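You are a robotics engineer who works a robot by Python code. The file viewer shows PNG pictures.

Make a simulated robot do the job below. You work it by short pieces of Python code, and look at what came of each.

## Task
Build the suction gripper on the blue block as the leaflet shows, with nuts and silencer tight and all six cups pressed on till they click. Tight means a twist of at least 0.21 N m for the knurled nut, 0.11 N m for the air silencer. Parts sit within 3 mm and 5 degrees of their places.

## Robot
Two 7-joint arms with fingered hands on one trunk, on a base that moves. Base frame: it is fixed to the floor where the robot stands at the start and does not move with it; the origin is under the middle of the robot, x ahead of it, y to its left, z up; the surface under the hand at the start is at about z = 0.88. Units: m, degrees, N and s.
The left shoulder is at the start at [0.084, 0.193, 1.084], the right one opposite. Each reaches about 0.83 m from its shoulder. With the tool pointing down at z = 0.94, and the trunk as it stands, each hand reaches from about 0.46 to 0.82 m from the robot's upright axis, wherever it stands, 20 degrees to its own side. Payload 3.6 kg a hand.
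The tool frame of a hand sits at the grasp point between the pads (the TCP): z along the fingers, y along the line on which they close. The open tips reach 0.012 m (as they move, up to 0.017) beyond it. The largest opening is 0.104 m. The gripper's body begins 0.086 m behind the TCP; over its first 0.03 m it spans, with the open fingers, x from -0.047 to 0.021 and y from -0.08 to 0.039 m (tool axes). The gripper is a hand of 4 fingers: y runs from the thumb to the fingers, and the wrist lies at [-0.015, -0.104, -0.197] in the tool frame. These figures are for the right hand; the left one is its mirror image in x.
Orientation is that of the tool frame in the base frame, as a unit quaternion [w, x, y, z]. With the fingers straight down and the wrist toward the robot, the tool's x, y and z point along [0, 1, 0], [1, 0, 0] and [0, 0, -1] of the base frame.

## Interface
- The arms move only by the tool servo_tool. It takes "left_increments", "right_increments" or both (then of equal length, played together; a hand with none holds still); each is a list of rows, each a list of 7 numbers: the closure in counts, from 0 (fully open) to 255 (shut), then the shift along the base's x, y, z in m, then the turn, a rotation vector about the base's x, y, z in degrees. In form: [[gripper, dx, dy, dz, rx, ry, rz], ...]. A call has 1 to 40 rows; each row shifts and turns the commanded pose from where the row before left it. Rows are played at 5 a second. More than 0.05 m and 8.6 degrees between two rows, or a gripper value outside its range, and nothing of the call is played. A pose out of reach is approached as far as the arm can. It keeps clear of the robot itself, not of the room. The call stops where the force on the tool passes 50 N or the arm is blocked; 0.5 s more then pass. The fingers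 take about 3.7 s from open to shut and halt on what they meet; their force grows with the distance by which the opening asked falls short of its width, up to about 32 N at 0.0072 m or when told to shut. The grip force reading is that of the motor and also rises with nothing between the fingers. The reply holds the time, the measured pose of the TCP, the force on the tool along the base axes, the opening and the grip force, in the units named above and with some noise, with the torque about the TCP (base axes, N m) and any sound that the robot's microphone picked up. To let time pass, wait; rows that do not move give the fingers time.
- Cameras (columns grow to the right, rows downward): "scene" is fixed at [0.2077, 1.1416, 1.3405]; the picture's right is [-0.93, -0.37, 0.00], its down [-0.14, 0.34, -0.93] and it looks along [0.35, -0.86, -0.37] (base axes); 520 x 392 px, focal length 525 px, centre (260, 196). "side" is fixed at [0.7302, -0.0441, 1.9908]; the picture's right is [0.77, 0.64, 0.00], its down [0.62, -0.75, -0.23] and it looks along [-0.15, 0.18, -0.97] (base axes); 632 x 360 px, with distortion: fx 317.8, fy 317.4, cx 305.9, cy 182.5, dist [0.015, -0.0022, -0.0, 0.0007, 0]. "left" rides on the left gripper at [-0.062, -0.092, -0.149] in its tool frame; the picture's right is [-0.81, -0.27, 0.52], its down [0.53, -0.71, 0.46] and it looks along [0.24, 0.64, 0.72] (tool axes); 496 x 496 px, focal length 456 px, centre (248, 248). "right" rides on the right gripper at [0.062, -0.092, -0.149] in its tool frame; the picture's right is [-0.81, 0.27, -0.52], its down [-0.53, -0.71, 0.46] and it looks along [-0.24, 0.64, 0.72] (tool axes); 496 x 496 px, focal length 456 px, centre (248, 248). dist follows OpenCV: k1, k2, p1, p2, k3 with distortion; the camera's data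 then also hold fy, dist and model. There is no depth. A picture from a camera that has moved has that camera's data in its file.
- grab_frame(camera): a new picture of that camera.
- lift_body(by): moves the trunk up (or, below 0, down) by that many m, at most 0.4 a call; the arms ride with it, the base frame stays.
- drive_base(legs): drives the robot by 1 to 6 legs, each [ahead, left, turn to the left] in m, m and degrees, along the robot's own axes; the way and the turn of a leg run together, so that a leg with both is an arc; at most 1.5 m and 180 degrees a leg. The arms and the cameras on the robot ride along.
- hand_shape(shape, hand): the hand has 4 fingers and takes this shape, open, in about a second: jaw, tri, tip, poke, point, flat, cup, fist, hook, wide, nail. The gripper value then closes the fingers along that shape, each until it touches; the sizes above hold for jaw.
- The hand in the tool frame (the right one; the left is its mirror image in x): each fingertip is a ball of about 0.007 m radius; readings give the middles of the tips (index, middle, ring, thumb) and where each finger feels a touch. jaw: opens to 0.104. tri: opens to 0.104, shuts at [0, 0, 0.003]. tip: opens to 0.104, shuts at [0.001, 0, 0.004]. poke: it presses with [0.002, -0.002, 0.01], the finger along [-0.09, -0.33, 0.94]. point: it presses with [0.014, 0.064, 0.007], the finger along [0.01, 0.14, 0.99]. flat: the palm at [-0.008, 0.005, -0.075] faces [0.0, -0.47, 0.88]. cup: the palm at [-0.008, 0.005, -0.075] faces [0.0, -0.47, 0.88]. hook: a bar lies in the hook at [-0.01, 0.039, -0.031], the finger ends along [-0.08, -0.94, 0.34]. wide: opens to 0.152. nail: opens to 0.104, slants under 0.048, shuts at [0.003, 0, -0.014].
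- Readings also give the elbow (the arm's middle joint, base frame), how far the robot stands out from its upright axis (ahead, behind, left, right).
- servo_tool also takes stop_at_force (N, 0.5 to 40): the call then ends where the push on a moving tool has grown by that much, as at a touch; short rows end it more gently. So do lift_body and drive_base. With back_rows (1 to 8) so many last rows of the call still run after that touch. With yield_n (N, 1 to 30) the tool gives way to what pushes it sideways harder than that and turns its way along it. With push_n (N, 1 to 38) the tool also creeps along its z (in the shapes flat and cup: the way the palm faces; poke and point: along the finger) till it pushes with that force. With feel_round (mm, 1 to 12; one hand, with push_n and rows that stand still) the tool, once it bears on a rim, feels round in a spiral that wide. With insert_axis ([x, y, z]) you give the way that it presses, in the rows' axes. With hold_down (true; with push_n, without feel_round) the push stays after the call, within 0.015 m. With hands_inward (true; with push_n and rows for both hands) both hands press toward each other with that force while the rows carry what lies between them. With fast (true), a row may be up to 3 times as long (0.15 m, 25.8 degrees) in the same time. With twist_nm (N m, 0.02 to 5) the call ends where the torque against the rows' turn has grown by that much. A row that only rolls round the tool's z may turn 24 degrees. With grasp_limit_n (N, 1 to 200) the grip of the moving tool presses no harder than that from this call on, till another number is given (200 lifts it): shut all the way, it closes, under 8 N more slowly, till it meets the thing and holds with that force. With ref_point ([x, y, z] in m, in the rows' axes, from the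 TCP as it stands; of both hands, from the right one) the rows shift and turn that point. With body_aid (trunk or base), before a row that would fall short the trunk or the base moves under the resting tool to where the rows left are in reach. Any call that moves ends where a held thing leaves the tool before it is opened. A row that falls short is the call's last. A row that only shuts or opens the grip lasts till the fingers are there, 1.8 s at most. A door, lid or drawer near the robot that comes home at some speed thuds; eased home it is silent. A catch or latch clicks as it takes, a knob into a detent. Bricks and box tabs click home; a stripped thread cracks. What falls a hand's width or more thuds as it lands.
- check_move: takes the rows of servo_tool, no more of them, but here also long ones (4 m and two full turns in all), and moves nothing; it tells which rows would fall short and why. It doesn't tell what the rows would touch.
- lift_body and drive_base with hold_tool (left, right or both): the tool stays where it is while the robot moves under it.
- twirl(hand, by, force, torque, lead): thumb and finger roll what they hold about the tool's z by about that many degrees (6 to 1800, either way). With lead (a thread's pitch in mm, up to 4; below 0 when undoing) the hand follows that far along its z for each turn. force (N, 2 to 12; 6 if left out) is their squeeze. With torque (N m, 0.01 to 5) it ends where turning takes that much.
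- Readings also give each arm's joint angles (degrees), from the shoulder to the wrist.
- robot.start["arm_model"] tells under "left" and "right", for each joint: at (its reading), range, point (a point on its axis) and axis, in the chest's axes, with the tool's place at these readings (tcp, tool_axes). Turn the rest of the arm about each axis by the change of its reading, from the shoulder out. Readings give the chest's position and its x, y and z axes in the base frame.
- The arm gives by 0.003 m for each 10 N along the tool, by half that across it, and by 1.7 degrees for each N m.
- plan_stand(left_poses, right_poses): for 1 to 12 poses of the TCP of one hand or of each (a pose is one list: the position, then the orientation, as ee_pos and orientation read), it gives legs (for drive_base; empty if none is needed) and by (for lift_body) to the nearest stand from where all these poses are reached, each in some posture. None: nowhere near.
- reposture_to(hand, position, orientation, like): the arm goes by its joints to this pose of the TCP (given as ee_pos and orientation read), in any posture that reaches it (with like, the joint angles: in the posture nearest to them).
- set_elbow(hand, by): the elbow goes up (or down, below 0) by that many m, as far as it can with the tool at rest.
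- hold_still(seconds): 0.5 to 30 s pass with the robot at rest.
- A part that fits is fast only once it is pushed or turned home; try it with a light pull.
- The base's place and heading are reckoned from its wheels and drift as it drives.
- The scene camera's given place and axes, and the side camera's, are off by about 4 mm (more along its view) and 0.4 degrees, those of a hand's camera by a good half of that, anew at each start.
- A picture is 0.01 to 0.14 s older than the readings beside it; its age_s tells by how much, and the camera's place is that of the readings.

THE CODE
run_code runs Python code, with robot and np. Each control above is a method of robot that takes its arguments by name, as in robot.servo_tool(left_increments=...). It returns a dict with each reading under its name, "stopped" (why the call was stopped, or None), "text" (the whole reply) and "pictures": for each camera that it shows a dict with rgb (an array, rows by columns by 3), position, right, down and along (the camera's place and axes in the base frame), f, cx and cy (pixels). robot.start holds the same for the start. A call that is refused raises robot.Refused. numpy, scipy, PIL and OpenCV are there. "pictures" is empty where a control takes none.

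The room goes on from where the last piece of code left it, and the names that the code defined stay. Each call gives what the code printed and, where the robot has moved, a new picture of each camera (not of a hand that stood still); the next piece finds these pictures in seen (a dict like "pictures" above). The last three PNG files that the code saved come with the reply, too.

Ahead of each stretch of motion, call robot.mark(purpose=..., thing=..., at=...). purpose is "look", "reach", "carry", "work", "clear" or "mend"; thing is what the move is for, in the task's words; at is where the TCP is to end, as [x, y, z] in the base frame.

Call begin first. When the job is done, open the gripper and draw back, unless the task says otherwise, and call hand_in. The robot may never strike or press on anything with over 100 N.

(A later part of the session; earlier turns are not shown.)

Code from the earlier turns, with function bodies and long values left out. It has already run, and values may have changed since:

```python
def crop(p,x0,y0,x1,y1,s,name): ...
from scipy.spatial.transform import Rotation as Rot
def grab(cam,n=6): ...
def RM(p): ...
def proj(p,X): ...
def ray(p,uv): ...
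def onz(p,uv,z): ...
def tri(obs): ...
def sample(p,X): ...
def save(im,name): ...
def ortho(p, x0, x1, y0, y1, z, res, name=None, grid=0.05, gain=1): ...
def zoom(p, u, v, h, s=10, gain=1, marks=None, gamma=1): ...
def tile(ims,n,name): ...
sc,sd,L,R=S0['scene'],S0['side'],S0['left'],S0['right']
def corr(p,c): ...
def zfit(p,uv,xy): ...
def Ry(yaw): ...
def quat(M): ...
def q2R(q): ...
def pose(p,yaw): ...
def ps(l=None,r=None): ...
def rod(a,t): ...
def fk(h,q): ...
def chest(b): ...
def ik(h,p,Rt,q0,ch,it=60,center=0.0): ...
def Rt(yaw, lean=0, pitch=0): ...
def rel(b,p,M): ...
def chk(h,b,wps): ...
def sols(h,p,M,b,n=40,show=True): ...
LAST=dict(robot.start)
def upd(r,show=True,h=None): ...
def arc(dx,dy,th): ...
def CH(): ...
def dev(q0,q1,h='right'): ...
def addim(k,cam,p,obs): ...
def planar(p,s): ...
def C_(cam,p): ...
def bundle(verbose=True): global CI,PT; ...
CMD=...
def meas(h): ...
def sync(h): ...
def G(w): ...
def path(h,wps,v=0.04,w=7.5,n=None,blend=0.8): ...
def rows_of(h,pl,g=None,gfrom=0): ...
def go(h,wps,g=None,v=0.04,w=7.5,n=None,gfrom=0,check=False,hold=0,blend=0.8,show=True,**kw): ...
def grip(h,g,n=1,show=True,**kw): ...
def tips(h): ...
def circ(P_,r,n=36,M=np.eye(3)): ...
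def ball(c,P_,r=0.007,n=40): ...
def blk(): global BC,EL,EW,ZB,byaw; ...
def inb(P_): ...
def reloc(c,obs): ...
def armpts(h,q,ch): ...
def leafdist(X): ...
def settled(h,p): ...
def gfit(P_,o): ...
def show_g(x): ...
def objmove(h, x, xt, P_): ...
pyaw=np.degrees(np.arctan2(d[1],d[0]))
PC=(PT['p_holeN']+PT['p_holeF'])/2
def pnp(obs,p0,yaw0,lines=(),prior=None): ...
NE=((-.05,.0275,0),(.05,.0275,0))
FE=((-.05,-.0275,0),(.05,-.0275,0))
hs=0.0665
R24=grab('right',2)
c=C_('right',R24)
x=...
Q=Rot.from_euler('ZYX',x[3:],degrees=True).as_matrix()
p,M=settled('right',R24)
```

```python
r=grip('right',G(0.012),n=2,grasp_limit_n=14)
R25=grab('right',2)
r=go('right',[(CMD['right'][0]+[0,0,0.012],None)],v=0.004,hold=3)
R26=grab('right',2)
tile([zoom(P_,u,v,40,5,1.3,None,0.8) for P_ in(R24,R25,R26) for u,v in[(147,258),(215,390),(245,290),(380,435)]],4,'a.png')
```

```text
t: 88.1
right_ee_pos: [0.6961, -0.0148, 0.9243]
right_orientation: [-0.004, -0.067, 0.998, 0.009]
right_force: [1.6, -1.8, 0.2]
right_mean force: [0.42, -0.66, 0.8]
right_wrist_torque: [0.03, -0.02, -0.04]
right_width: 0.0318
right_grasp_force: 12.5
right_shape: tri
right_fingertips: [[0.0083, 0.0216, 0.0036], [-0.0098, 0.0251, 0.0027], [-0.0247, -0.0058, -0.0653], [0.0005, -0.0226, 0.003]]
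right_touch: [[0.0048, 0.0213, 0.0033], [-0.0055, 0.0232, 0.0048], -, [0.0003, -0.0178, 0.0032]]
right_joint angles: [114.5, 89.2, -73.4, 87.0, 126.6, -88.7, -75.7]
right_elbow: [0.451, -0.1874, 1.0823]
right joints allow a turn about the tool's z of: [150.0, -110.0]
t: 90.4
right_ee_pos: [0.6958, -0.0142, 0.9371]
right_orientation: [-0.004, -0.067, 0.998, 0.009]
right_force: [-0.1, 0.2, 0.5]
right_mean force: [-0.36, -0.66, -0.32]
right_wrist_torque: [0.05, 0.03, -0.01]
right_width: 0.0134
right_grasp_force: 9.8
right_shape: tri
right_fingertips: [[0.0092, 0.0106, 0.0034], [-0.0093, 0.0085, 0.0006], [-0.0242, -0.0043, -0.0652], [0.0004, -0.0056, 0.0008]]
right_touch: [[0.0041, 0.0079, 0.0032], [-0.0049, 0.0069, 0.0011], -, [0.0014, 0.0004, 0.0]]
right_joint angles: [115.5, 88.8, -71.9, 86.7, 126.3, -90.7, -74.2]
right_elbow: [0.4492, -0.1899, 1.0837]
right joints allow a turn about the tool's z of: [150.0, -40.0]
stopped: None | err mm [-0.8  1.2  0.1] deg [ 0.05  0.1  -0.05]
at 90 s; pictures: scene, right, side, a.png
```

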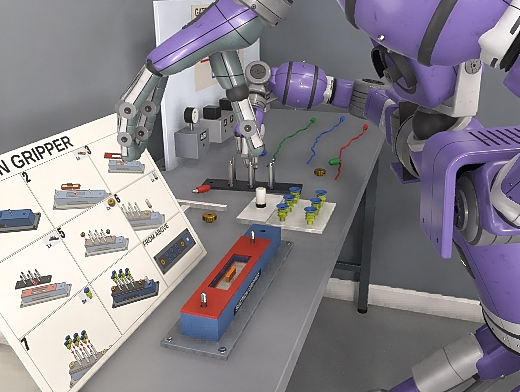

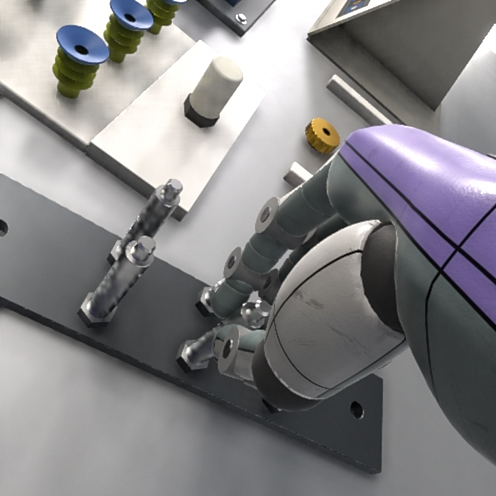

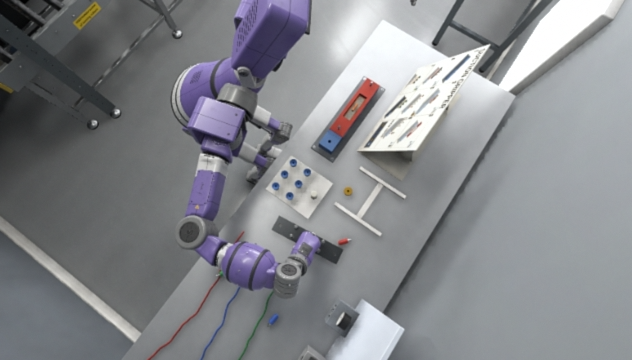

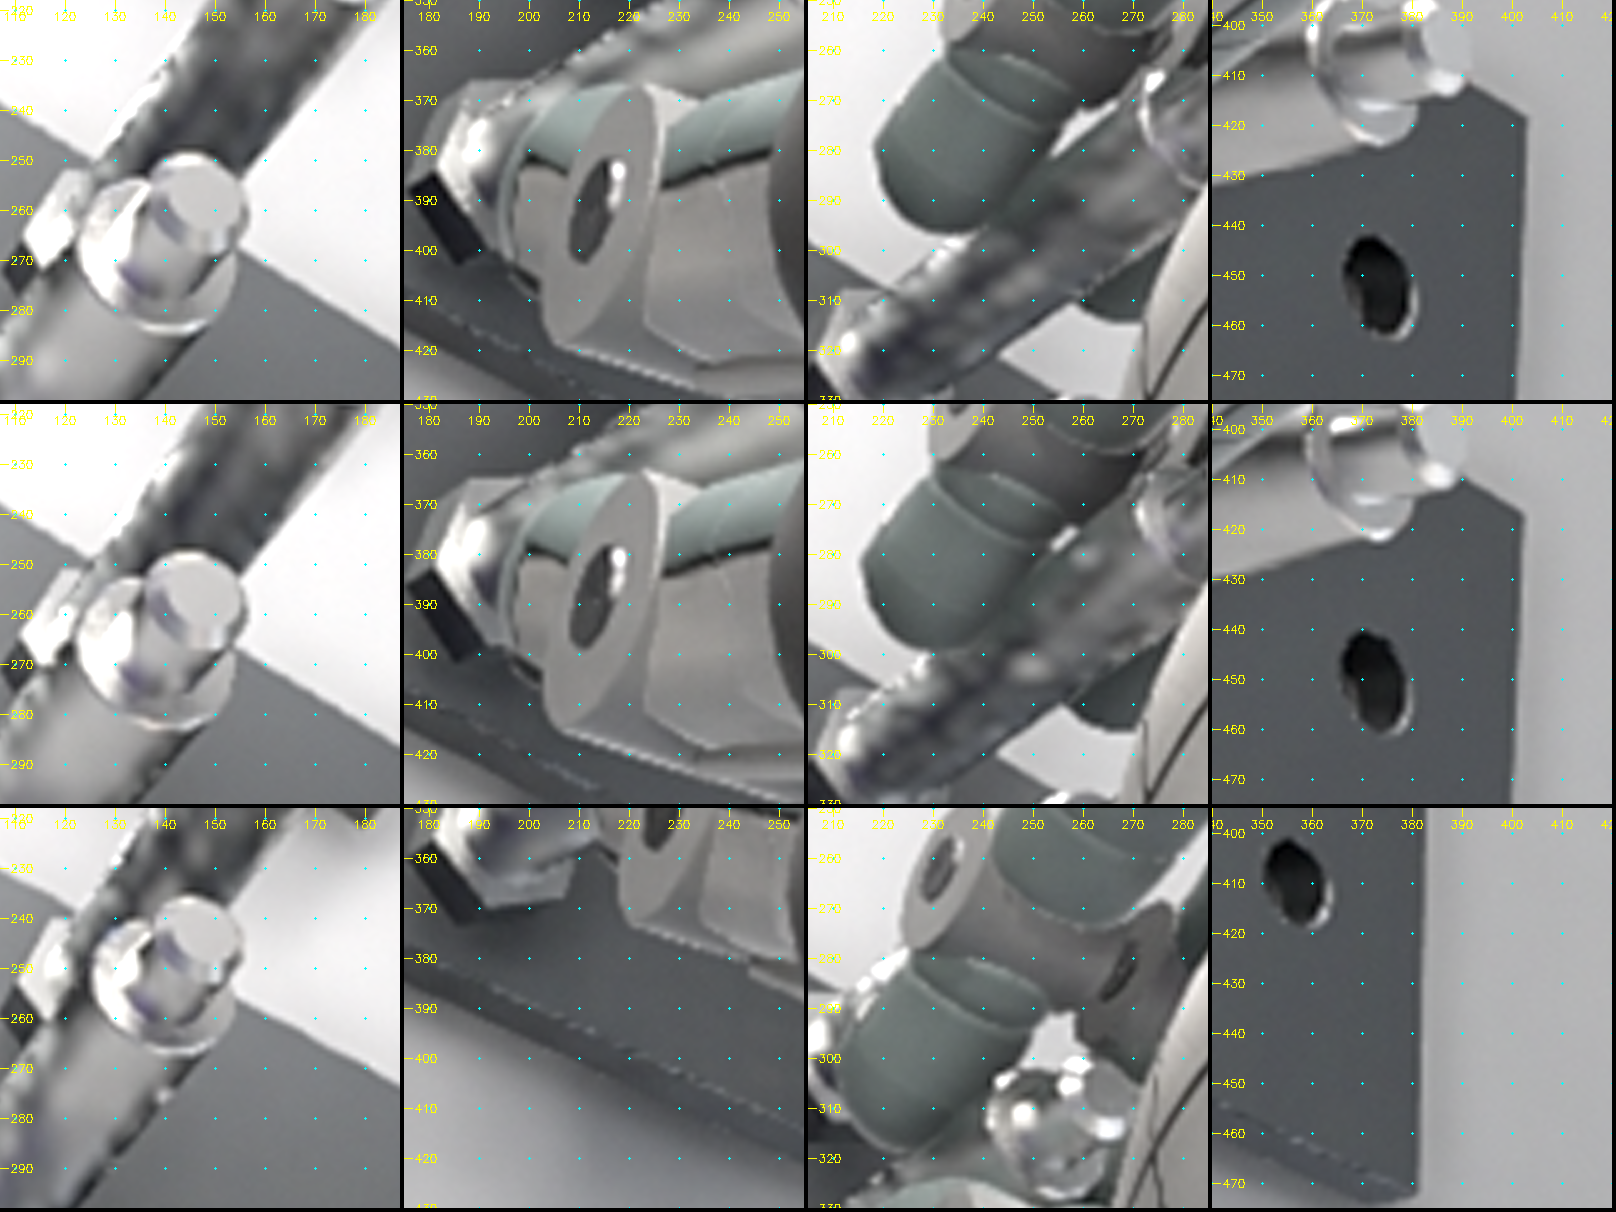

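```python
c=C_('right',R26)
tile([zoom(R26,u,v,25,8,1.2,None,0.8) for u,v in[(147,243),(176,186),(357,410),(20,310),(20,185),(20,228),(370,465),(375,385)]],4,'a.png')
for yw in [175.6,-4.4]:
  for z in [0.975,1.01]:
    q,e,m,pts=ik('right',(0.526,0.484,z),Rt(yw,0,-1),[125,30,-85,80,100,-70,-60 if yw>90 else 100],CH(),it=80,center=30); ap=armpts('right',q,CH())
    print(yw,z,np.round(q),round(e,4),np.round(pts[3],2),{k:round(leafdist(v)*1000) for k,v in ap.items()},'cam-fore',np.linalg.norm(ap['cam'][:4].mean(0)-ap['fore'].reshape(5,24,3).mean(1),axis=1).round(3))
```

```text
175.6 0.975 [ 128.    3.  -79.   67.  128. -100.  -82.] 0.0 [0.58 0.21 1.11] {'wrist': 85, 'fore': 72, 'cam': 103, 'flange': 99, 'elbow': 163} cam-fore [0.049 0.033 0.056 0.091 0.129]
175.6 1.01 [ 132.    2.  -77.   64.  131. -103.  -81.] 0.0 [0.58 0.22 1.13] {'wrist': 103, 'fore': 88, 'cam': 121, 'flange': 116, 'elbow': 169} cam-fore [0.047 0.029 0.052 0.088 0.126]
-4.4 0.975 [ 152.   -1.  -97.  103.   86. -100.  127.] 0.0 [0.54 0.22 1.22] {'wrist': 268, 'fore': 219, 'cam': 266, 'flange': 236, 'elbow': 231} cam-fore [0.132 0.168 0.205 0.243 0.282]
-4.4 1.01 [ 155.   -0.  -95.  101.   89. -102.  123.] 0.0 [0.54 0.22 1.24] {'wrist': 285, 'fore': 235, 'cam': 283, 'flange': 253, 'elbow': 247} cam-fore [0.132 0.167 0.205 0.243 0.282]
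at 90 s; pictures: a.png
```

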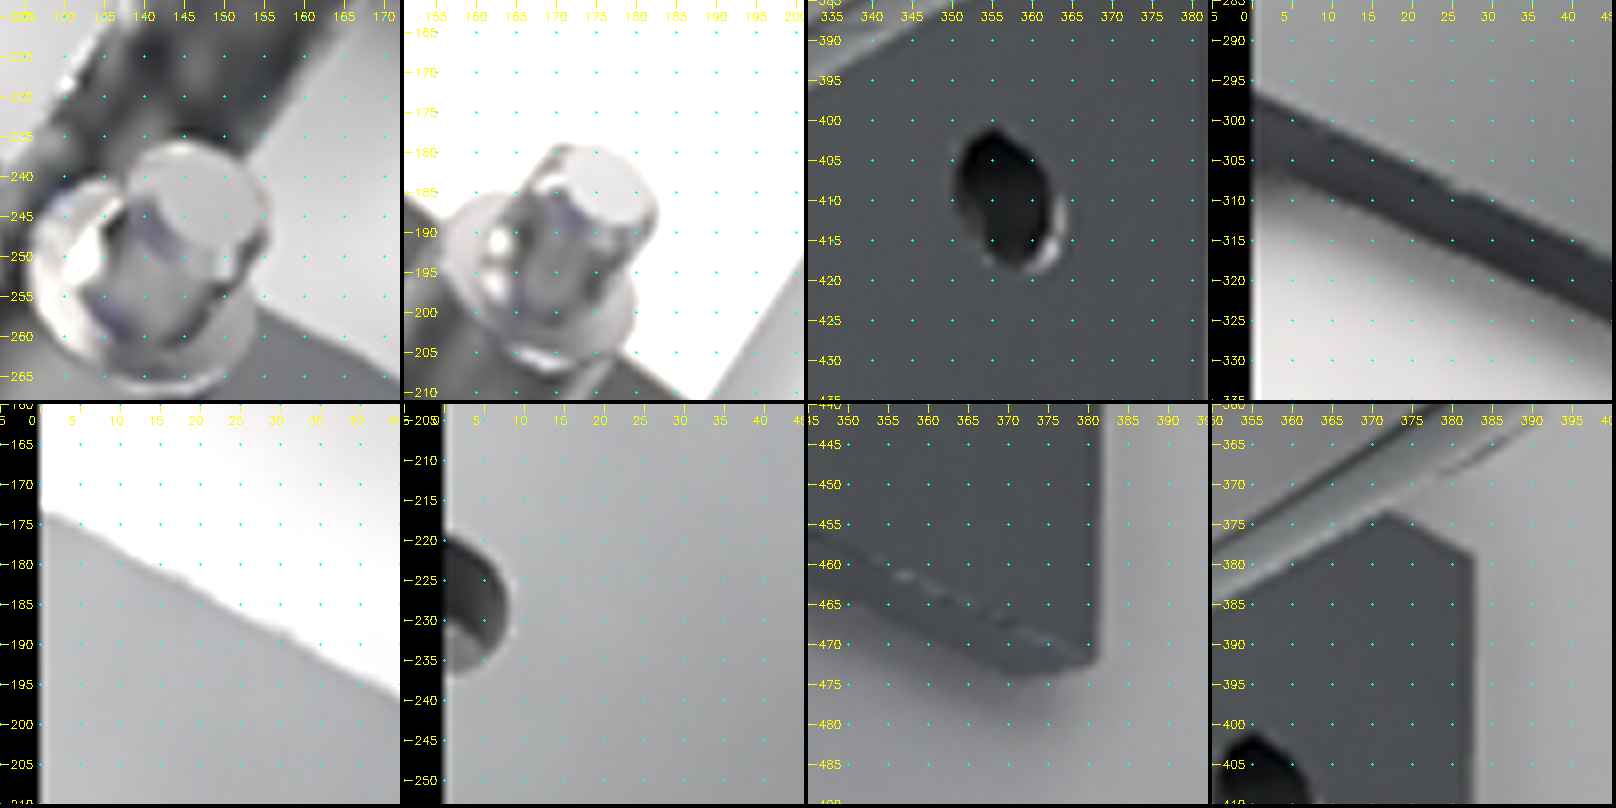

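```python
x=pnp([(c,(.05,.016,hs),(148.3,242.8),.7),(c,(.05,-.016,hs),(176.6,184.3),.7),(c,(-.105,0,0),(357,410),.7),(c,(.105,0,0),(-1.5,228),1),(c,(-.1245,.0275,0),(381.3,472.3),.8),(c,(-.1245,-.0275,0),(383,379.2),.8)],PC,pyaw+180,[(c,*NE,uv,.7) for uv in[(0,296.3),(45,317)]]+[(c,*FE,uv,.7) for uv in[(0,173),(45,197)]])
Q=Rot.from_euler('ZYX',x[3:],degrees=True).as_matrix(); p,M=settled('right',R26); print(p,meas('right')[0])
for s_ in(1,-1): print((x[:3]+Q@[0,s_*0.016,0.046]-p)@M)
PC2=x[:3]+(meas('right')[0]-p); pyaw2=x[3]-180
M=Rt(pyaw2+90-8.2,0,-1); tg=PC2-M[:,0]*0.0043+M[:,1]*0.0005; print(tg)
r=grip('right',G(0.020),n=1,show=False)
p=CMD['right'][0]
r=go('right',[(p+[0,0.001,0.034],None)],v=0.012,show=False)
r=go('right',[((tg[0],tg[1],0.971),M)],g=G(0.058),n=6,show=False)
r=go('right',[((tg[0],tg[1],0.931),M)],v=0.014)
R27=grab('right',3); c=C_('right',R27)
xs=x.copy(); PM=np.array([(.05,.016,hs),(.05,-.016,hs),(-.105,0,0),(-.05,.016,hs),(0.075,.0275,0),(0.11,-.0275,0),(-.06,.0275,0),(0,-.016,hs)])
uv=proj(c,PC2+PM@Q.T)
tile([zoom(R27,round(u),round(v),25,8,1.2,uv,0.8) for u,v in uv],4,'a.png'); print(uv)
```

```text
pose [  0.6926   0.0059   0.8881 191.3535   0.3702   0.1862] 
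 sd [0.0002 0.0003 0.0004 0.1076 0.1389 0.2234] 
 res [ 0.1  0.2  0.1  0.2 -0.1 -0.  -1.2  0.9 -0.  -0.2  0.4  0.4  0.7  0.6  0.1 -0.2]
[ 0.6976 -0.0151  0.9369] [ 0.6958 -0.0142  0.9371]
[0.0013 0.0056 0.0028]
[0.0035 0.0376 0.0034]
[0.6951 0.0076 0.8883]
t: 96.6
right_ee_pos: [0.6942, 0.0073, 0.9307]
right_orientation: [-0.001, -0.029, 1.0, 0.008]
right_force: [1.3, -0.5, 1.2]
right_wrist_torque: [0.03, 0.0, 0.02]
right_width: 0.0577
right_grasp_force: 0.0
right_shape: tri
right_fingertips: [[0.0095, 0.0359, 0.0036], [-0.0085, 0.0356, 0.004], [-0.0255, -0.0067, -0.0559], [0.0003, -0.0372, 0.0025]]
right_joint angles: [112.6, 89.8, -70.5, 92.4, 125.5, -83.9, -67.8]
right_elbow: [0.445, -0.1919, 1.0825]
right joints allow a turn about the tool's z of: [140.0, -50.0]
stopped: None | err mm [-0.9 -0.3 -0.3] deg [-0.09  0.08  0.17]
[[117.7709 288.9152]
 [147.8296 211.9817]
 [358.4913 428.9153]
 [369.249  394.9587]
 [-11.9541 361.6075]
 [-32.4955 211.8226]
 [285.4021 460.4064]
 [268.2833 271.3083]]
at 97 s; pictures: scene, right, side, a.png
```

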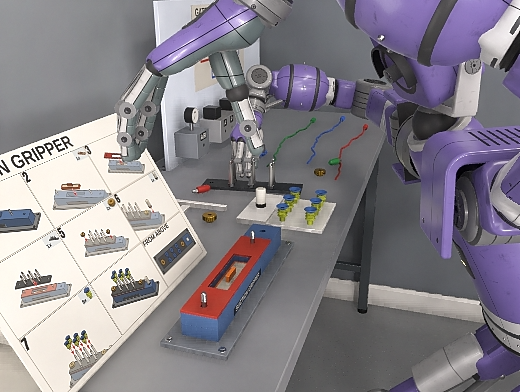

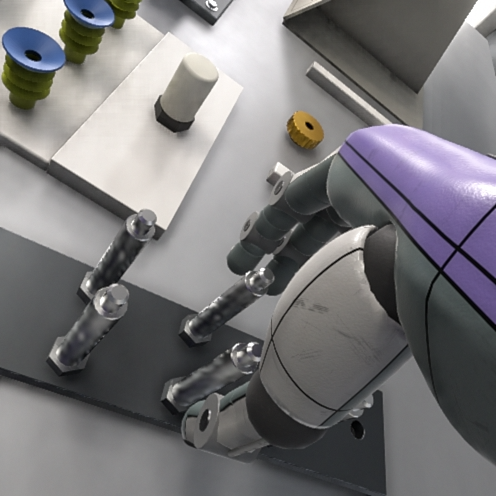

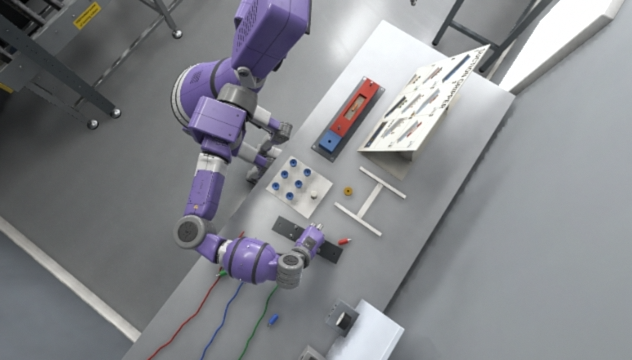

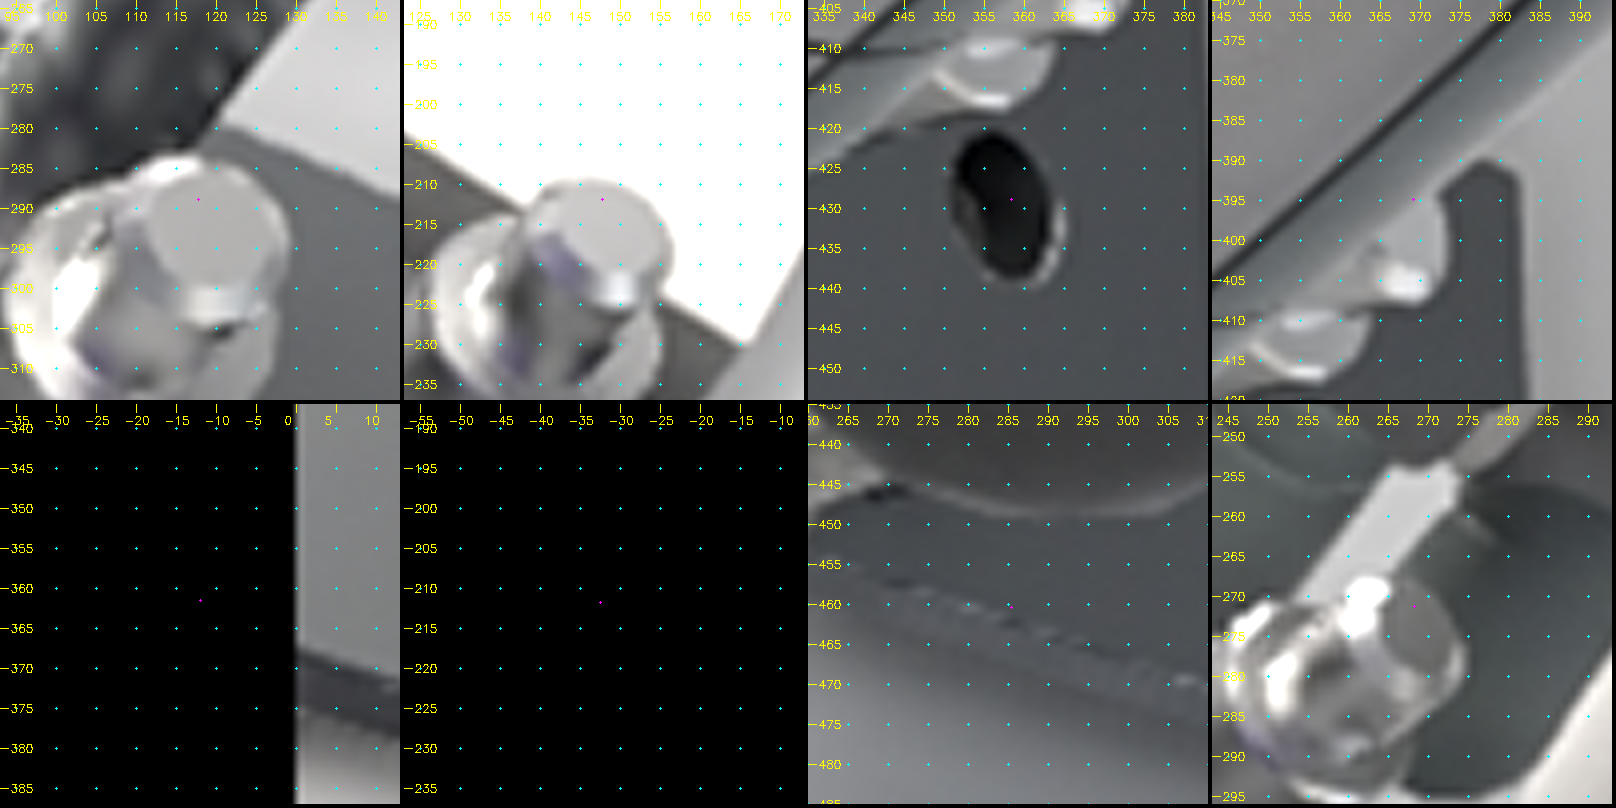

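```python
x=pnp([(c,(.05,.016,hs),(119.8,292.2),.7),(c,(.05,-.016,hs),(149.3,215.5),.7),(c,(-.105,0,0),(358,429.8),.7),(c,(-.05,.016,hs),(369,398),1.2),(c,(0,-.016,hs),(268.5,274.2),.7)],PC,pyaw+180,[(c,*NE,uv,.7) for uv in[(0,367),(285,462),(310,470)]]+[(c,*FE,uv,.7) for uv in[(0,227.5),(143,289)]])
Q=Rot.from_euler('ZYX',x[3:],degrees=True).as_matrix(); p,M=settled('right',R27); print(p,meas('right')[0])
for s_ in(0.0285,0.016,-0.016,-0.0285): print((x[:3]+Q@[0,s_,0.04]-p)@M)
```

```text
pose [  0.6918   0.0068   0.8872 191.356    0.2219   0.1353] 
 sd [0.0003 0.0003 0.0005 0.124  0.1895 0.181 ] 
 res [-0.3  0.2 -0.  -0.1 -0.2  0.6 -0.1 -0.6  0.4  0.1 -0.   0.5  0.1  0.1 -0.2]
[0.6961 0.0085 0.9289] [0.6942 0.0073 0.9307]
[ 0.0004 -0.0296  0.0012]
[ 0.0022 -0.0172  0.0014]
[0.0068 0.0144 0.002 ]
[0.0087 0.0268 0.0022]
at 97 s; pictures: none, as the robot has not moved
```

```python
r=grip('right',G(0.029),n=4,grasp_limit_n=14)
R28=grab('right',2)
r=go('right',[(CMD['right'][0]+[0,0,0.012],None)],v=0.004,hold=3)
R29=grab('right',2)
tile([zoom(P_,u,v,40,5,1.3,None,0.8) for P_ in(R27,R28,R29) for u,v in[(110,310),(215,400),(245,275),(360,425)]],4,'a.png')
```

```text
t: 98.3
right_ee_pos: [0.6946, 0.0077, 0.9312]
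right_orientation: [-0.001, -0.029, 1.0, 0.008]
right_force: [0.2, 1.1, 0.8]
right_mean force: [0.0, -0.1, -0.08]
right_wrist_torque: [0.01, 0.03, -0.01]
right_width: 0.0334
right_grasp_force: 6.3
right_shape: tri
right_fingertips: [[0.0088, 0.0272, 0.0043], [-0.0097, 0.0205, 0.0035], [-0.0246, -0.0055, -0.0635], [0.0007, -0.0262, 0.0034]]
right_touch: [[0.0071, 0.0232, 0.004], -, -, [-0.0006, -0.0197, 0.0031]]
right_joint angles: [112.6, 89.8, -70.5, 92.5, 125.5, -83.9, -67.8]
right_elbow: [0.445, -0.1919, 1.0825]
right joints allow a turn about the tool's z of: [140.0, -50.0]
t: 100.0
right_ee_pos: [0.6948, 0.0086, 0.9418]
right_orientation: [-0.001, -0.029, 1.0, 0.008]
right_force: [-0.6, -1.3, 0.6]
right_mean force: [-0.51, 0.73, 0.01]
right_wrist_torque: [-0.01, 0.0, 0.0]
right_width: 0.0263
right_grasp_force: 0.2
right_shape: tri
right_fingertips: [[0.0091, 0.0216, 0.004], [-0.0091, 0.021, 0.0037], [-0.0253, -0.0075, -0.0593], [0.0007, -0.0199, 0.0027]]
right_touch: [-, -, -, [-0.0068, -0.0225, -0.0019]]
right_joint angles: [113.5, 89.4, -69.2, 92.0, 125.3, -85.8, -66.6]
right_elbow: [0.447, -0.1896, 1.0842]
right joints allow a turn about the tool's z of: [140.0, -50.0]
stopped in row 8 (right hand): the held thing left the tool; the commanded pose is now the measured one
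stopped: stopped in row 8 (right hand): the held thing left the tool; the commanded pose is now the measured one | err mm [-0.3  1.  -1.2] deg [-0.09  0.08  0.17]
at 100 s; pictures: scene, right, side, a.png
```

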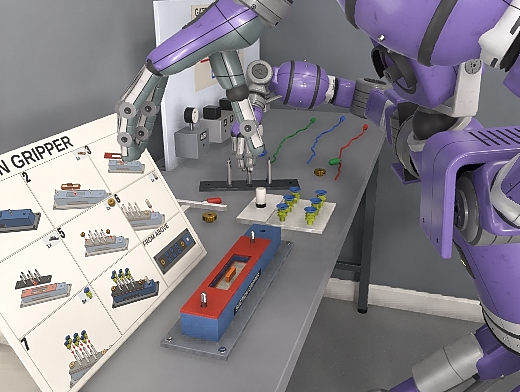

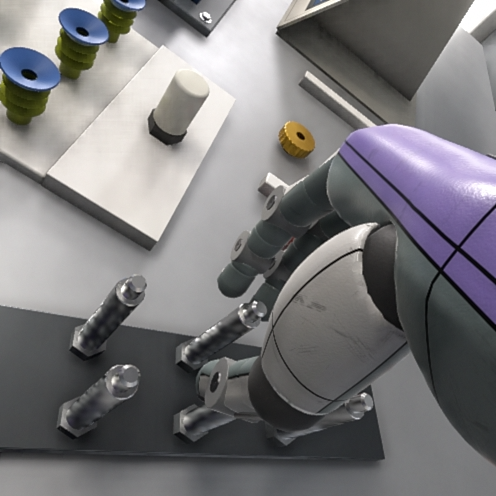

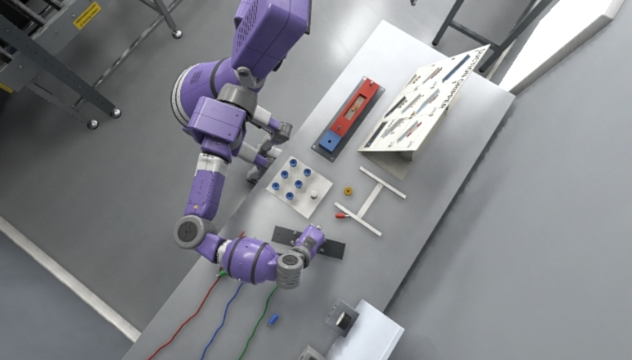

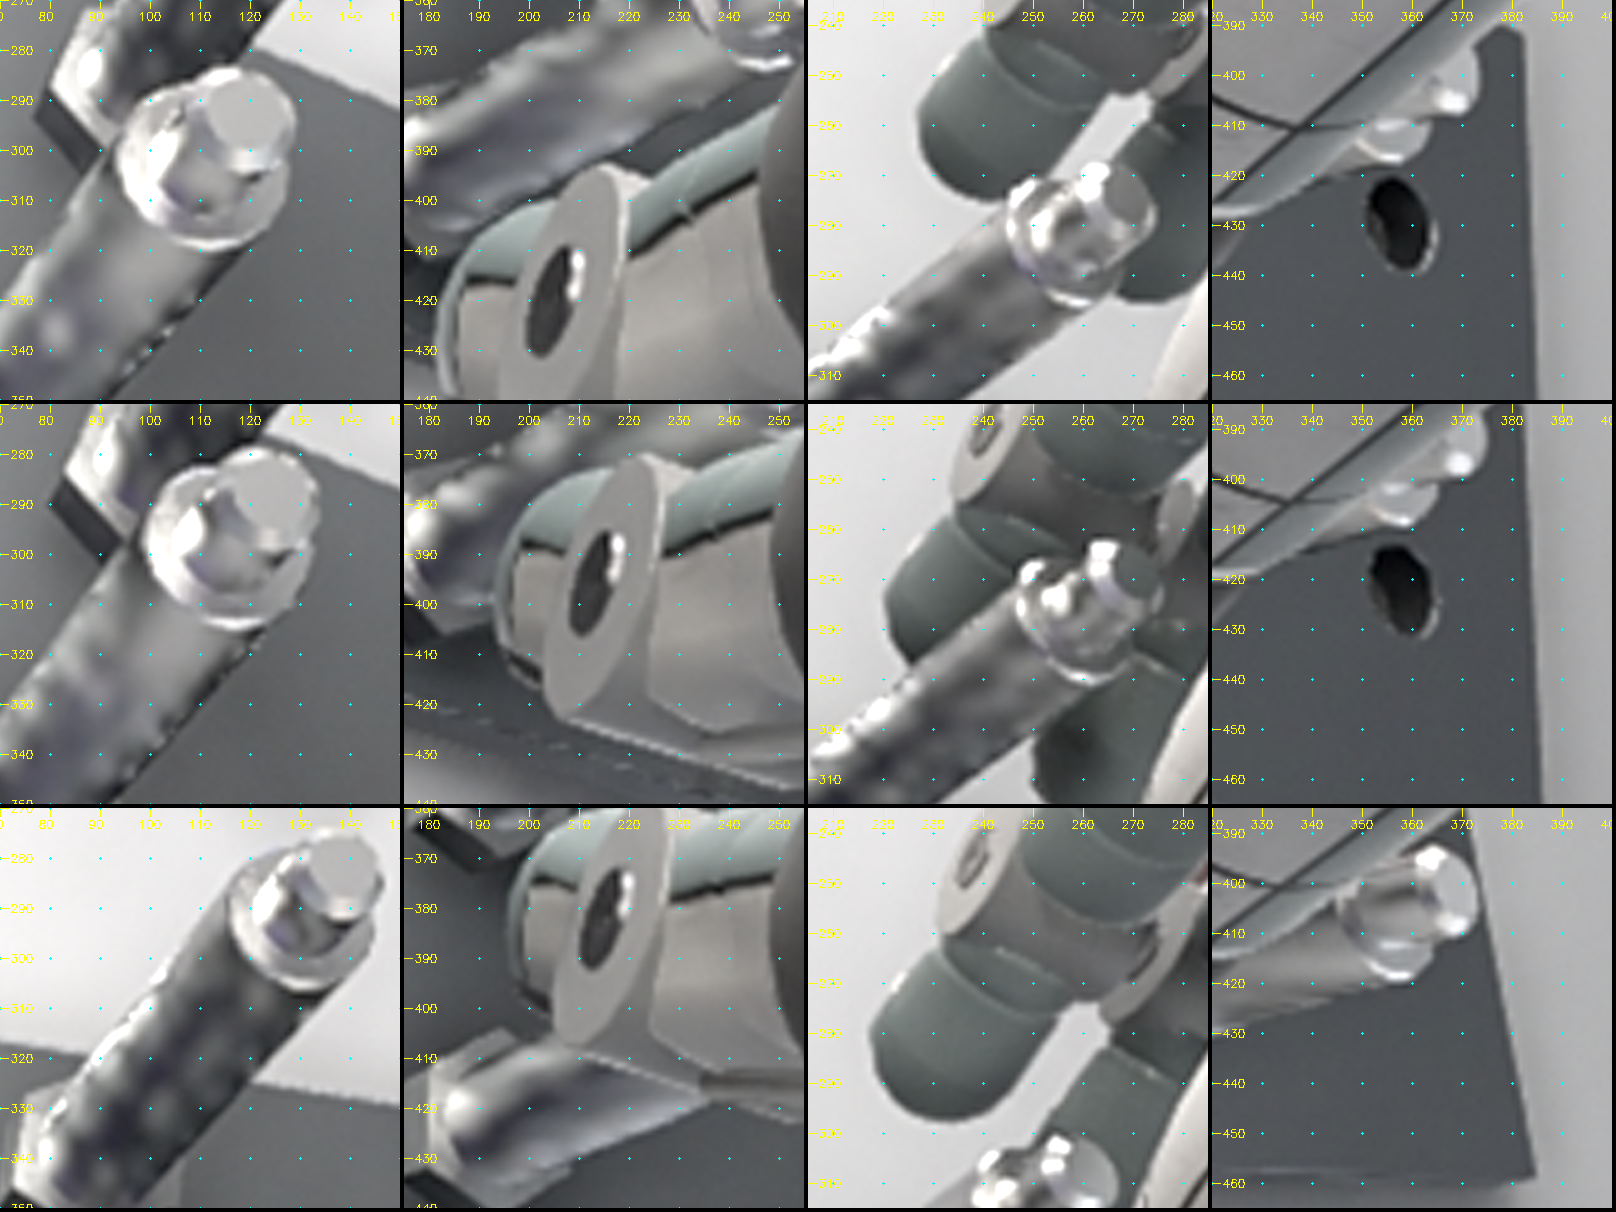

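```python
sync('right'); c=C_('right',R29); D29=grab('side',4); S29=grab('scene',4)
tile([zoom(R29,u,v,25,8,1.2,None,0.8) for u,v in[(130,375),(138,284),(258,310),(368,403),(20,450),(20,310),(375,455)]],4,'a.png')
tile([zoom(sd,343,230,30,10),zoom(D29,343,230,30,10),zoom(sc,207,195,25,12),zoom(S29,207,195,25,12)],2,'b.png')
```

```text
at 100 s; pictures: a.png, b.png
```

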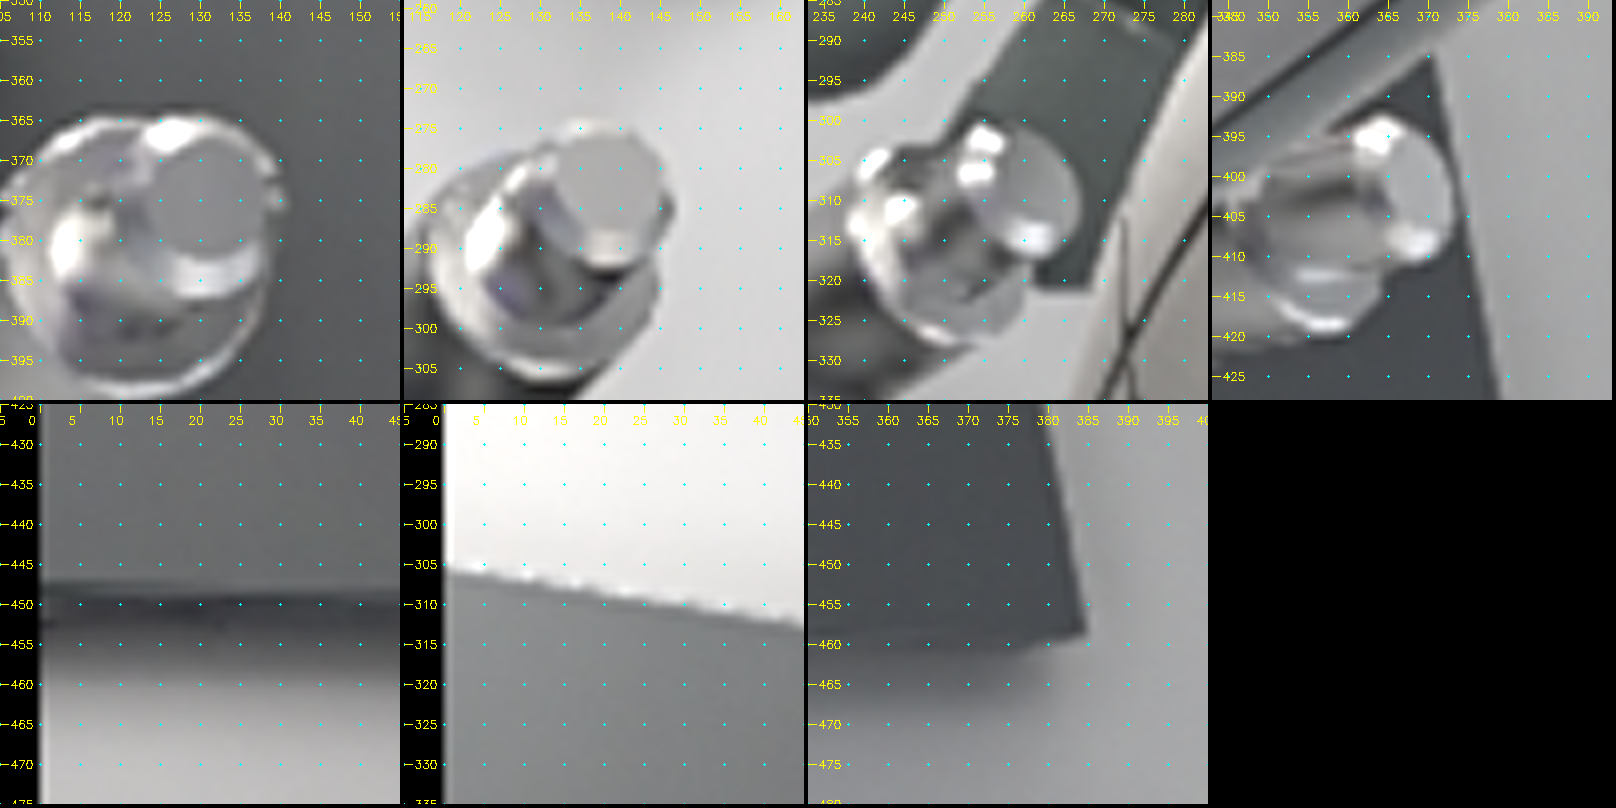

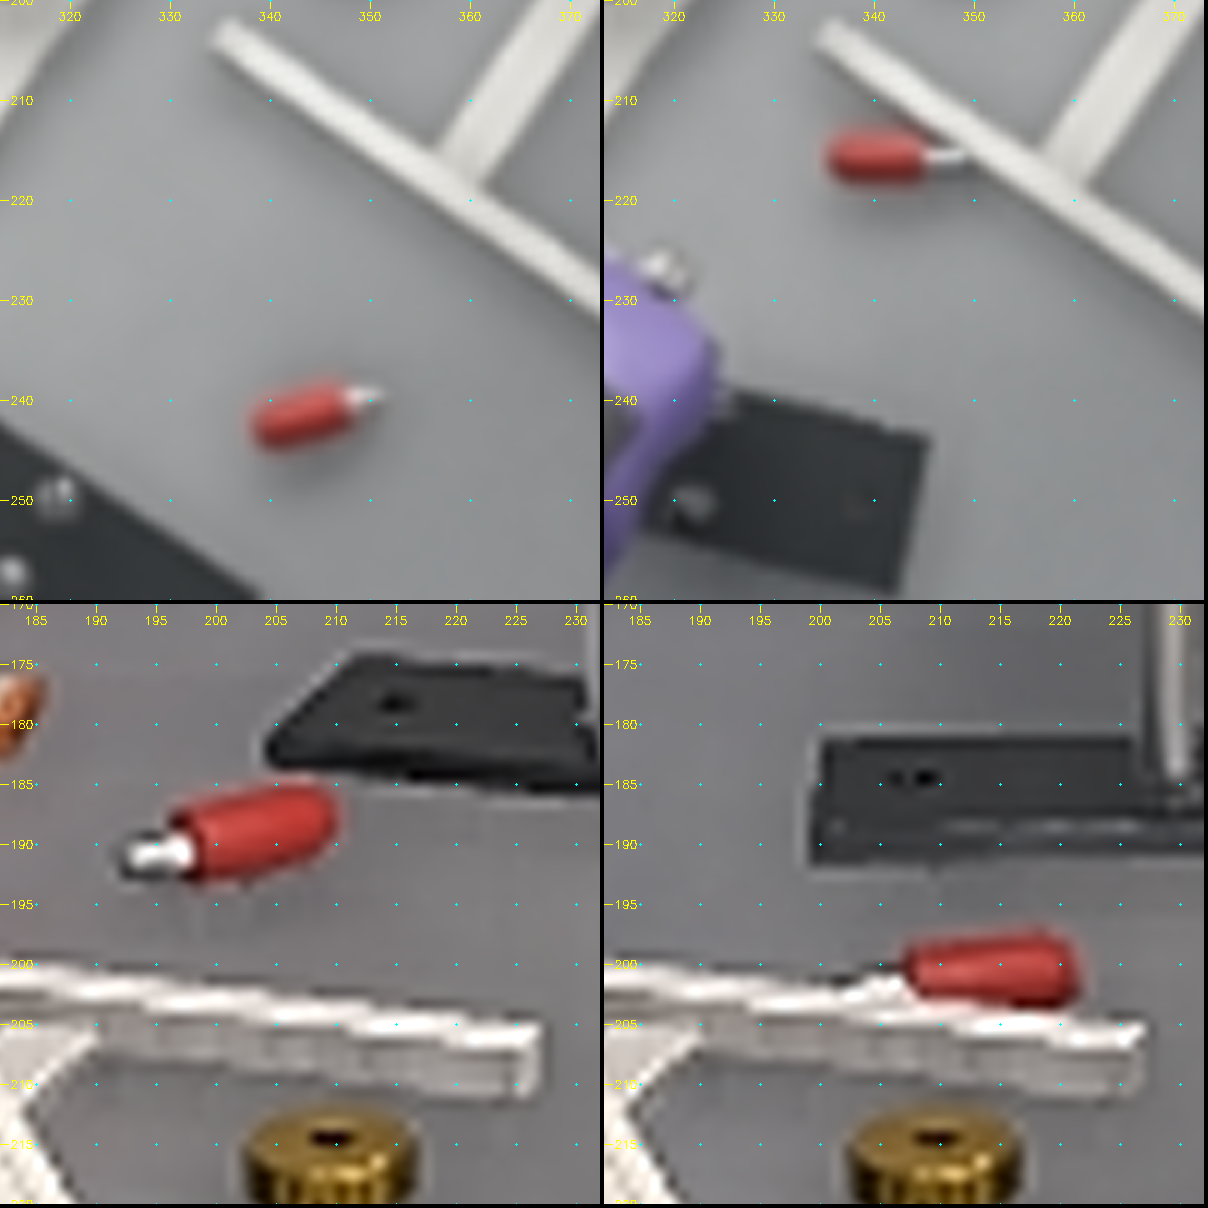

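```python
x=pnp([(c,(.05,.016,hs),(130.7,374.7),.7),(c,(.05,-.016,hs),(138.7,281.7),.7),(c,(0,-.016,hs),(261.7,307.5),.7),(c,(-.05,.016,hs),(369,401),.8),(c,(-.1245,.0275,0),(385,458.6),.8)],PC,pyaw+200,[(c,*NE,uv,.7) for uv in[(0,447),(45,448.3)]]+[(c,*FE,uv,.7) for uv in[(0,305.7),(45,312.7)]],prior=[1,1,1,90,.3,.3])
Q=Rot.from_euler('ZYX',x[3:],degrees=True).as_matrix(); p,M=settled('right',R29); print(p,meas('right')[0])
for s_ in(0.016,-0.016): print((x[:3]+Q@[0,s_,0.056]-p)@M)
xp=x.copy(); Qp=Q
def ontool(P_,uv,x0):
    c=C_('right',P_); p,M=settled('right',P_); o=(c['position']-p)@M; d=ray(c,uv)@M; return o+d*(x0-o[0])/d[0]
print('DIP cap',ontool(R26,(232,262),0.018),'PIP cap',ontool(R26,(265,214),0.02),'ball',ontool(R26,(226,301.5),0.0092))
PLUG0=onz(CI['sd'],(343.3,241.4),0.891); d=onz(CI['sd'],(351,239.4),0.891)-onz(CI['sd'],(338.3,242.7),0.891); PLUG0yaw=np.degrees(np.arctan2(d[1],d[0])); print(PLUG0,PLUG0yaw,onz(CI['sd'],(340.3,215.7),0.891))
sN=x[:3]+Q@[0,0.016,0.036]
for yw in [100,105,110]:
    q,e,m,pts=ik('right',sN,Rt(yw,0,-22),LAST['right_joint angles'],CH(),it=80); print(yw,np.round(q),round(e,4),np.round(pts[3],2),np.round(pts[5],2))
save(zoom(R26,250,270,80,6,1.4,None,0.8),'a.png')
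```

```text
pose [  0.7016   0.0013   0.8879 204.8328   0.1247   0.0892] 
 sd [0.0003 0.0003 0.0005 0.1125 0.161  0.1495] 
 res [ 0.3  0.2  0.1  0.  -0.7 -0.1  0.1  0.1 -0.  -0.  -0.2 -0.2  0.6  0.2  0.   0.  -0.  -0.   0.4  0.3]
[0.6959 0.0081 0.941 ] [0.6948 0.0086 0.9418]
[-0.011  -0.0219 -0.0033]
[ 0.0008  0.0078 -0.0028]
DIP cap [ 0.018   0.0221 -0.0099] PIP cap [ 0.02    0.0325 -0.0327] ball [0.0092 0.0142 0.0051]
[0.7927 0.0794 0.891 ] 53.82045732956439 [0.7307 0.1422 0.891 ]
100 [108.  86. -75.  70. 148. -93. -93.] 0.0 [ 0.46 -0.18  1.07] [ 0.75 -0.18  1.07]
105 [109.  82. -74.  66. 146. -98. -95.] 0.0 [ 0.48 -0.17  1.07] [ 0.77 -0.17  1.07]
110 [ 109.   79.  -73.   62.  145. -104.  -98.] 0.0 [ 0.49 -0.16  1.07] [ 0.78 -0.17  1.07]
at 100 s; pictures: a.png
```

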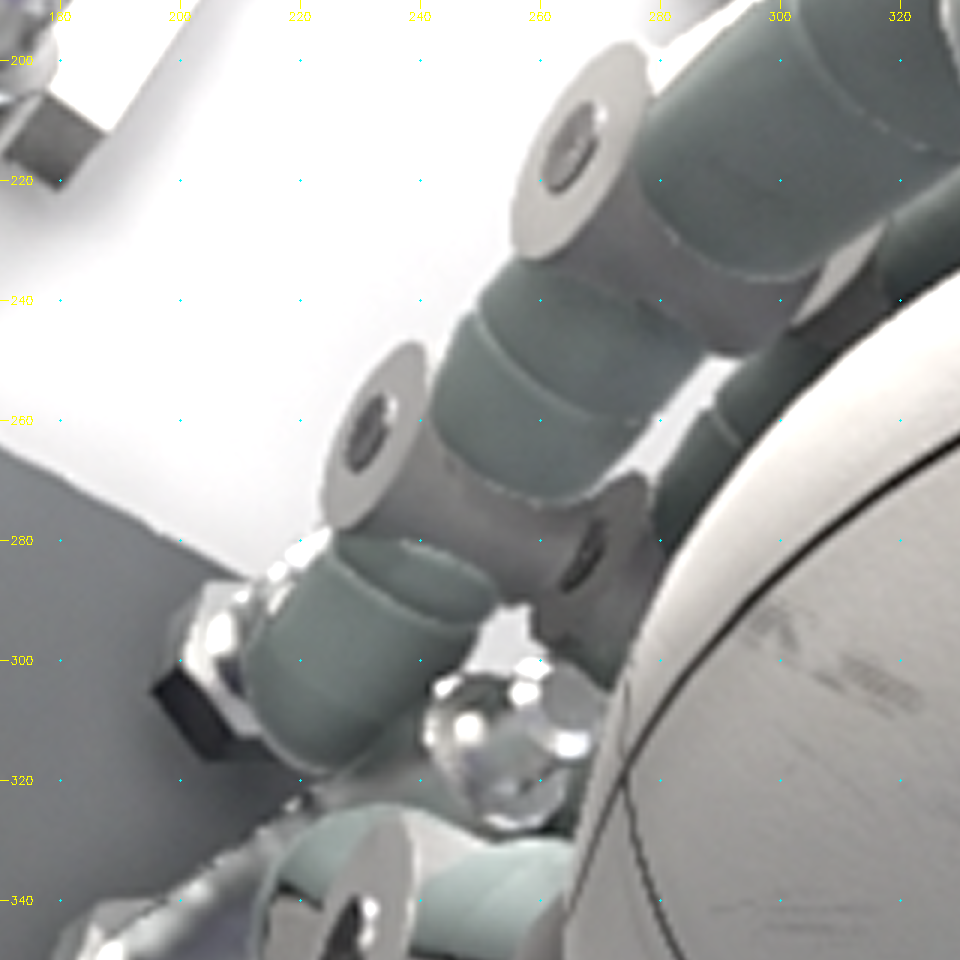

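```python
pm,Mm=meas('right'); sN=pm+Mm@(np.array([-0.011,-0.0219,-0.0033])-[0.0012,0.0008,0]); print(sN)
M=Rt(105,0,-22); yh=Ry(105)[:,1]; tg=sN-yh*0.005
p=CMD['right'][0]
r=go('right',[(p+Mm[:,0]*0.002+[0,0,0.028],None),((tg[0],tg[1],0.978),M),((tg[0],tg[1],0.966),M)],g=G(0.023),gfrom=0.3,v=0.014,w=6,blend=0.4,check=True)
print(tips('right')-sN)
r=go('right',[((tg[0],tg[1],0.919),M)],v=0.005,stop_at_force=3)
print(tips('right')-sN)
```

```text
[ 0.7083 -0.0134  0.9447]
t: 102.3
right_ee_pos: [0.7088, -0.017, 0.9683]
right_orientation: [-0.023, -0.129, 0.973, 0.188]
right_force: [-0.3, 0.0, -0.5]
right_wrist_torque: [0.02, -0.01, -0.02]
right_width: 0.0236
right_grasp_force: 0.0
right_shape: tri
right_fingertips: [[0.0087, 0.0198, 0.0041], [-0.0086, 0.0187, 0.0045], [-0.0251, -0.0069, -0.0548], [-0.0003, -0.0187, 0.003]]
right_joint angles: [110.2, 81.8, -66.8, 64.3, 143.8, -103.8, -89.0]
right_elbow: [0.4821, -0.1675, 1.0734]
right joints allow a turn about the tool's z of: [170.0, -20.0]
stopped: None | err mm [-0.8  1.2  2.3] deg [-0.1  -0.25  0.06]
[[-0.0131  0.0134  0.0271]
 [ 0.0038  0.017   0.0264]
 [ 0.0315 -0.023   0.072 ]
 [ 0.005  -0.0192  0.0138]]
t: 105.0
right_ee_pos: [0.7095, -0.0175, 0.9192]
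right_orientation: [-0.024, -0.128, 0.974, 0.187]
right_force: [0.4, -0.3, 0.9]
right_wrist_torque: [0.0, 0.02, 0.02]
right_width: 0.0236
right_grasp_force: 0.0
right_shape: tri
right_fingertips: [[0.0087, 0.0198, 0.0041], [-0.0086, 0.0187, 0.0045], [-0.0251, -0.0069, -0.0548], [-0.0003, -0.0187, 0.003]]
right_joint angles: [103.5, 82.0, -68.7, 64.5, 145.3, -99.5, -95.9]
right_elbow: [0.4793, -0.1699, 1.0666]
right joints allow a turn about the tool's z of: [280.0, -20.0]
stopped: None | err mm [-0.1  0.7  0.2] deg [-0.25 -0.13 -0.04]
[[-0.0124  0.0129 -0.022 ]
 [ 0.0046  0.0165 -0.0228]
 [ 0.0323 -0.0234  0.0229]
 [ 0.0057 -0.0197 -0.0352]]
at 105 s; pictures: scene, right, side
```

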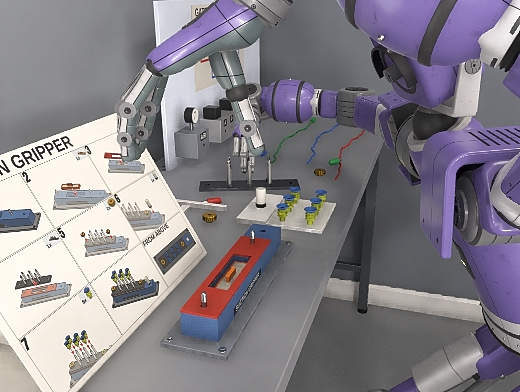

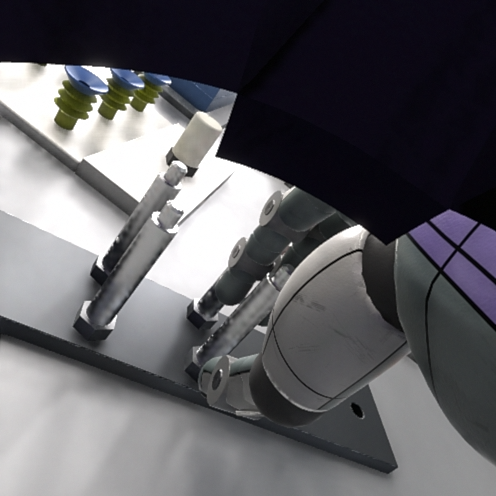

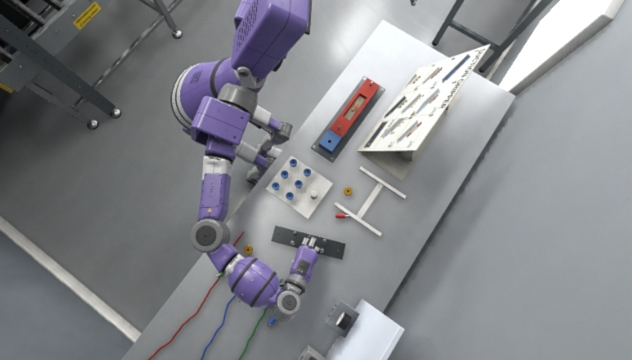

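```python
R30=grab('right',2)
r=grip('right',255,n=5,grasp_limit_n=8)
R31=grab('right',2)
tile([zoom(P_,u,v,50,4,1.3,None,0.8) for P_ in(R30,R31) for u,v in[(165,210),(100,320),(245,300),(360,435)]],4,'a.png')
```

```text
t: 107.4
right_ee_pos: [0.7098, -0.0174, 0.9188]
right_orientation: [-0.024, -0.128, 0.974, 0.187]
right_force: [0.4, 0.1, -0.2]
right_mean force: [0.38, 0.12, 0.19]
right_wrist_torque: [-0.04, 0.02, -0.01]
right_width: 0.0068
right_grasp_force: 7.7
right_shape: tri
right_fingertips: [[0.0096, 0.0098, 0.0031], [-0.0082, 0.0093, 0.0027], [-0.025, -0.0064, -0.0648], [0.0007, -0.0085, 0.0018]]
right_touch: [[0.005, 0.0074, 0.0021], [-0.0045, 0.0068, 0.002], -, [0.0, -0.0029, 0.0036]]
right_joint angles: [103.5, 82.0, -68.7, 64.5, 145.3, -99.4, -95.9]
right_elbow: [0.4793, -0.1699, 1.0666]
right joints allow a turn about the tool's z of: [280.0, -20.0]
at 107 s; pictures: scene, right, side, a.png
```

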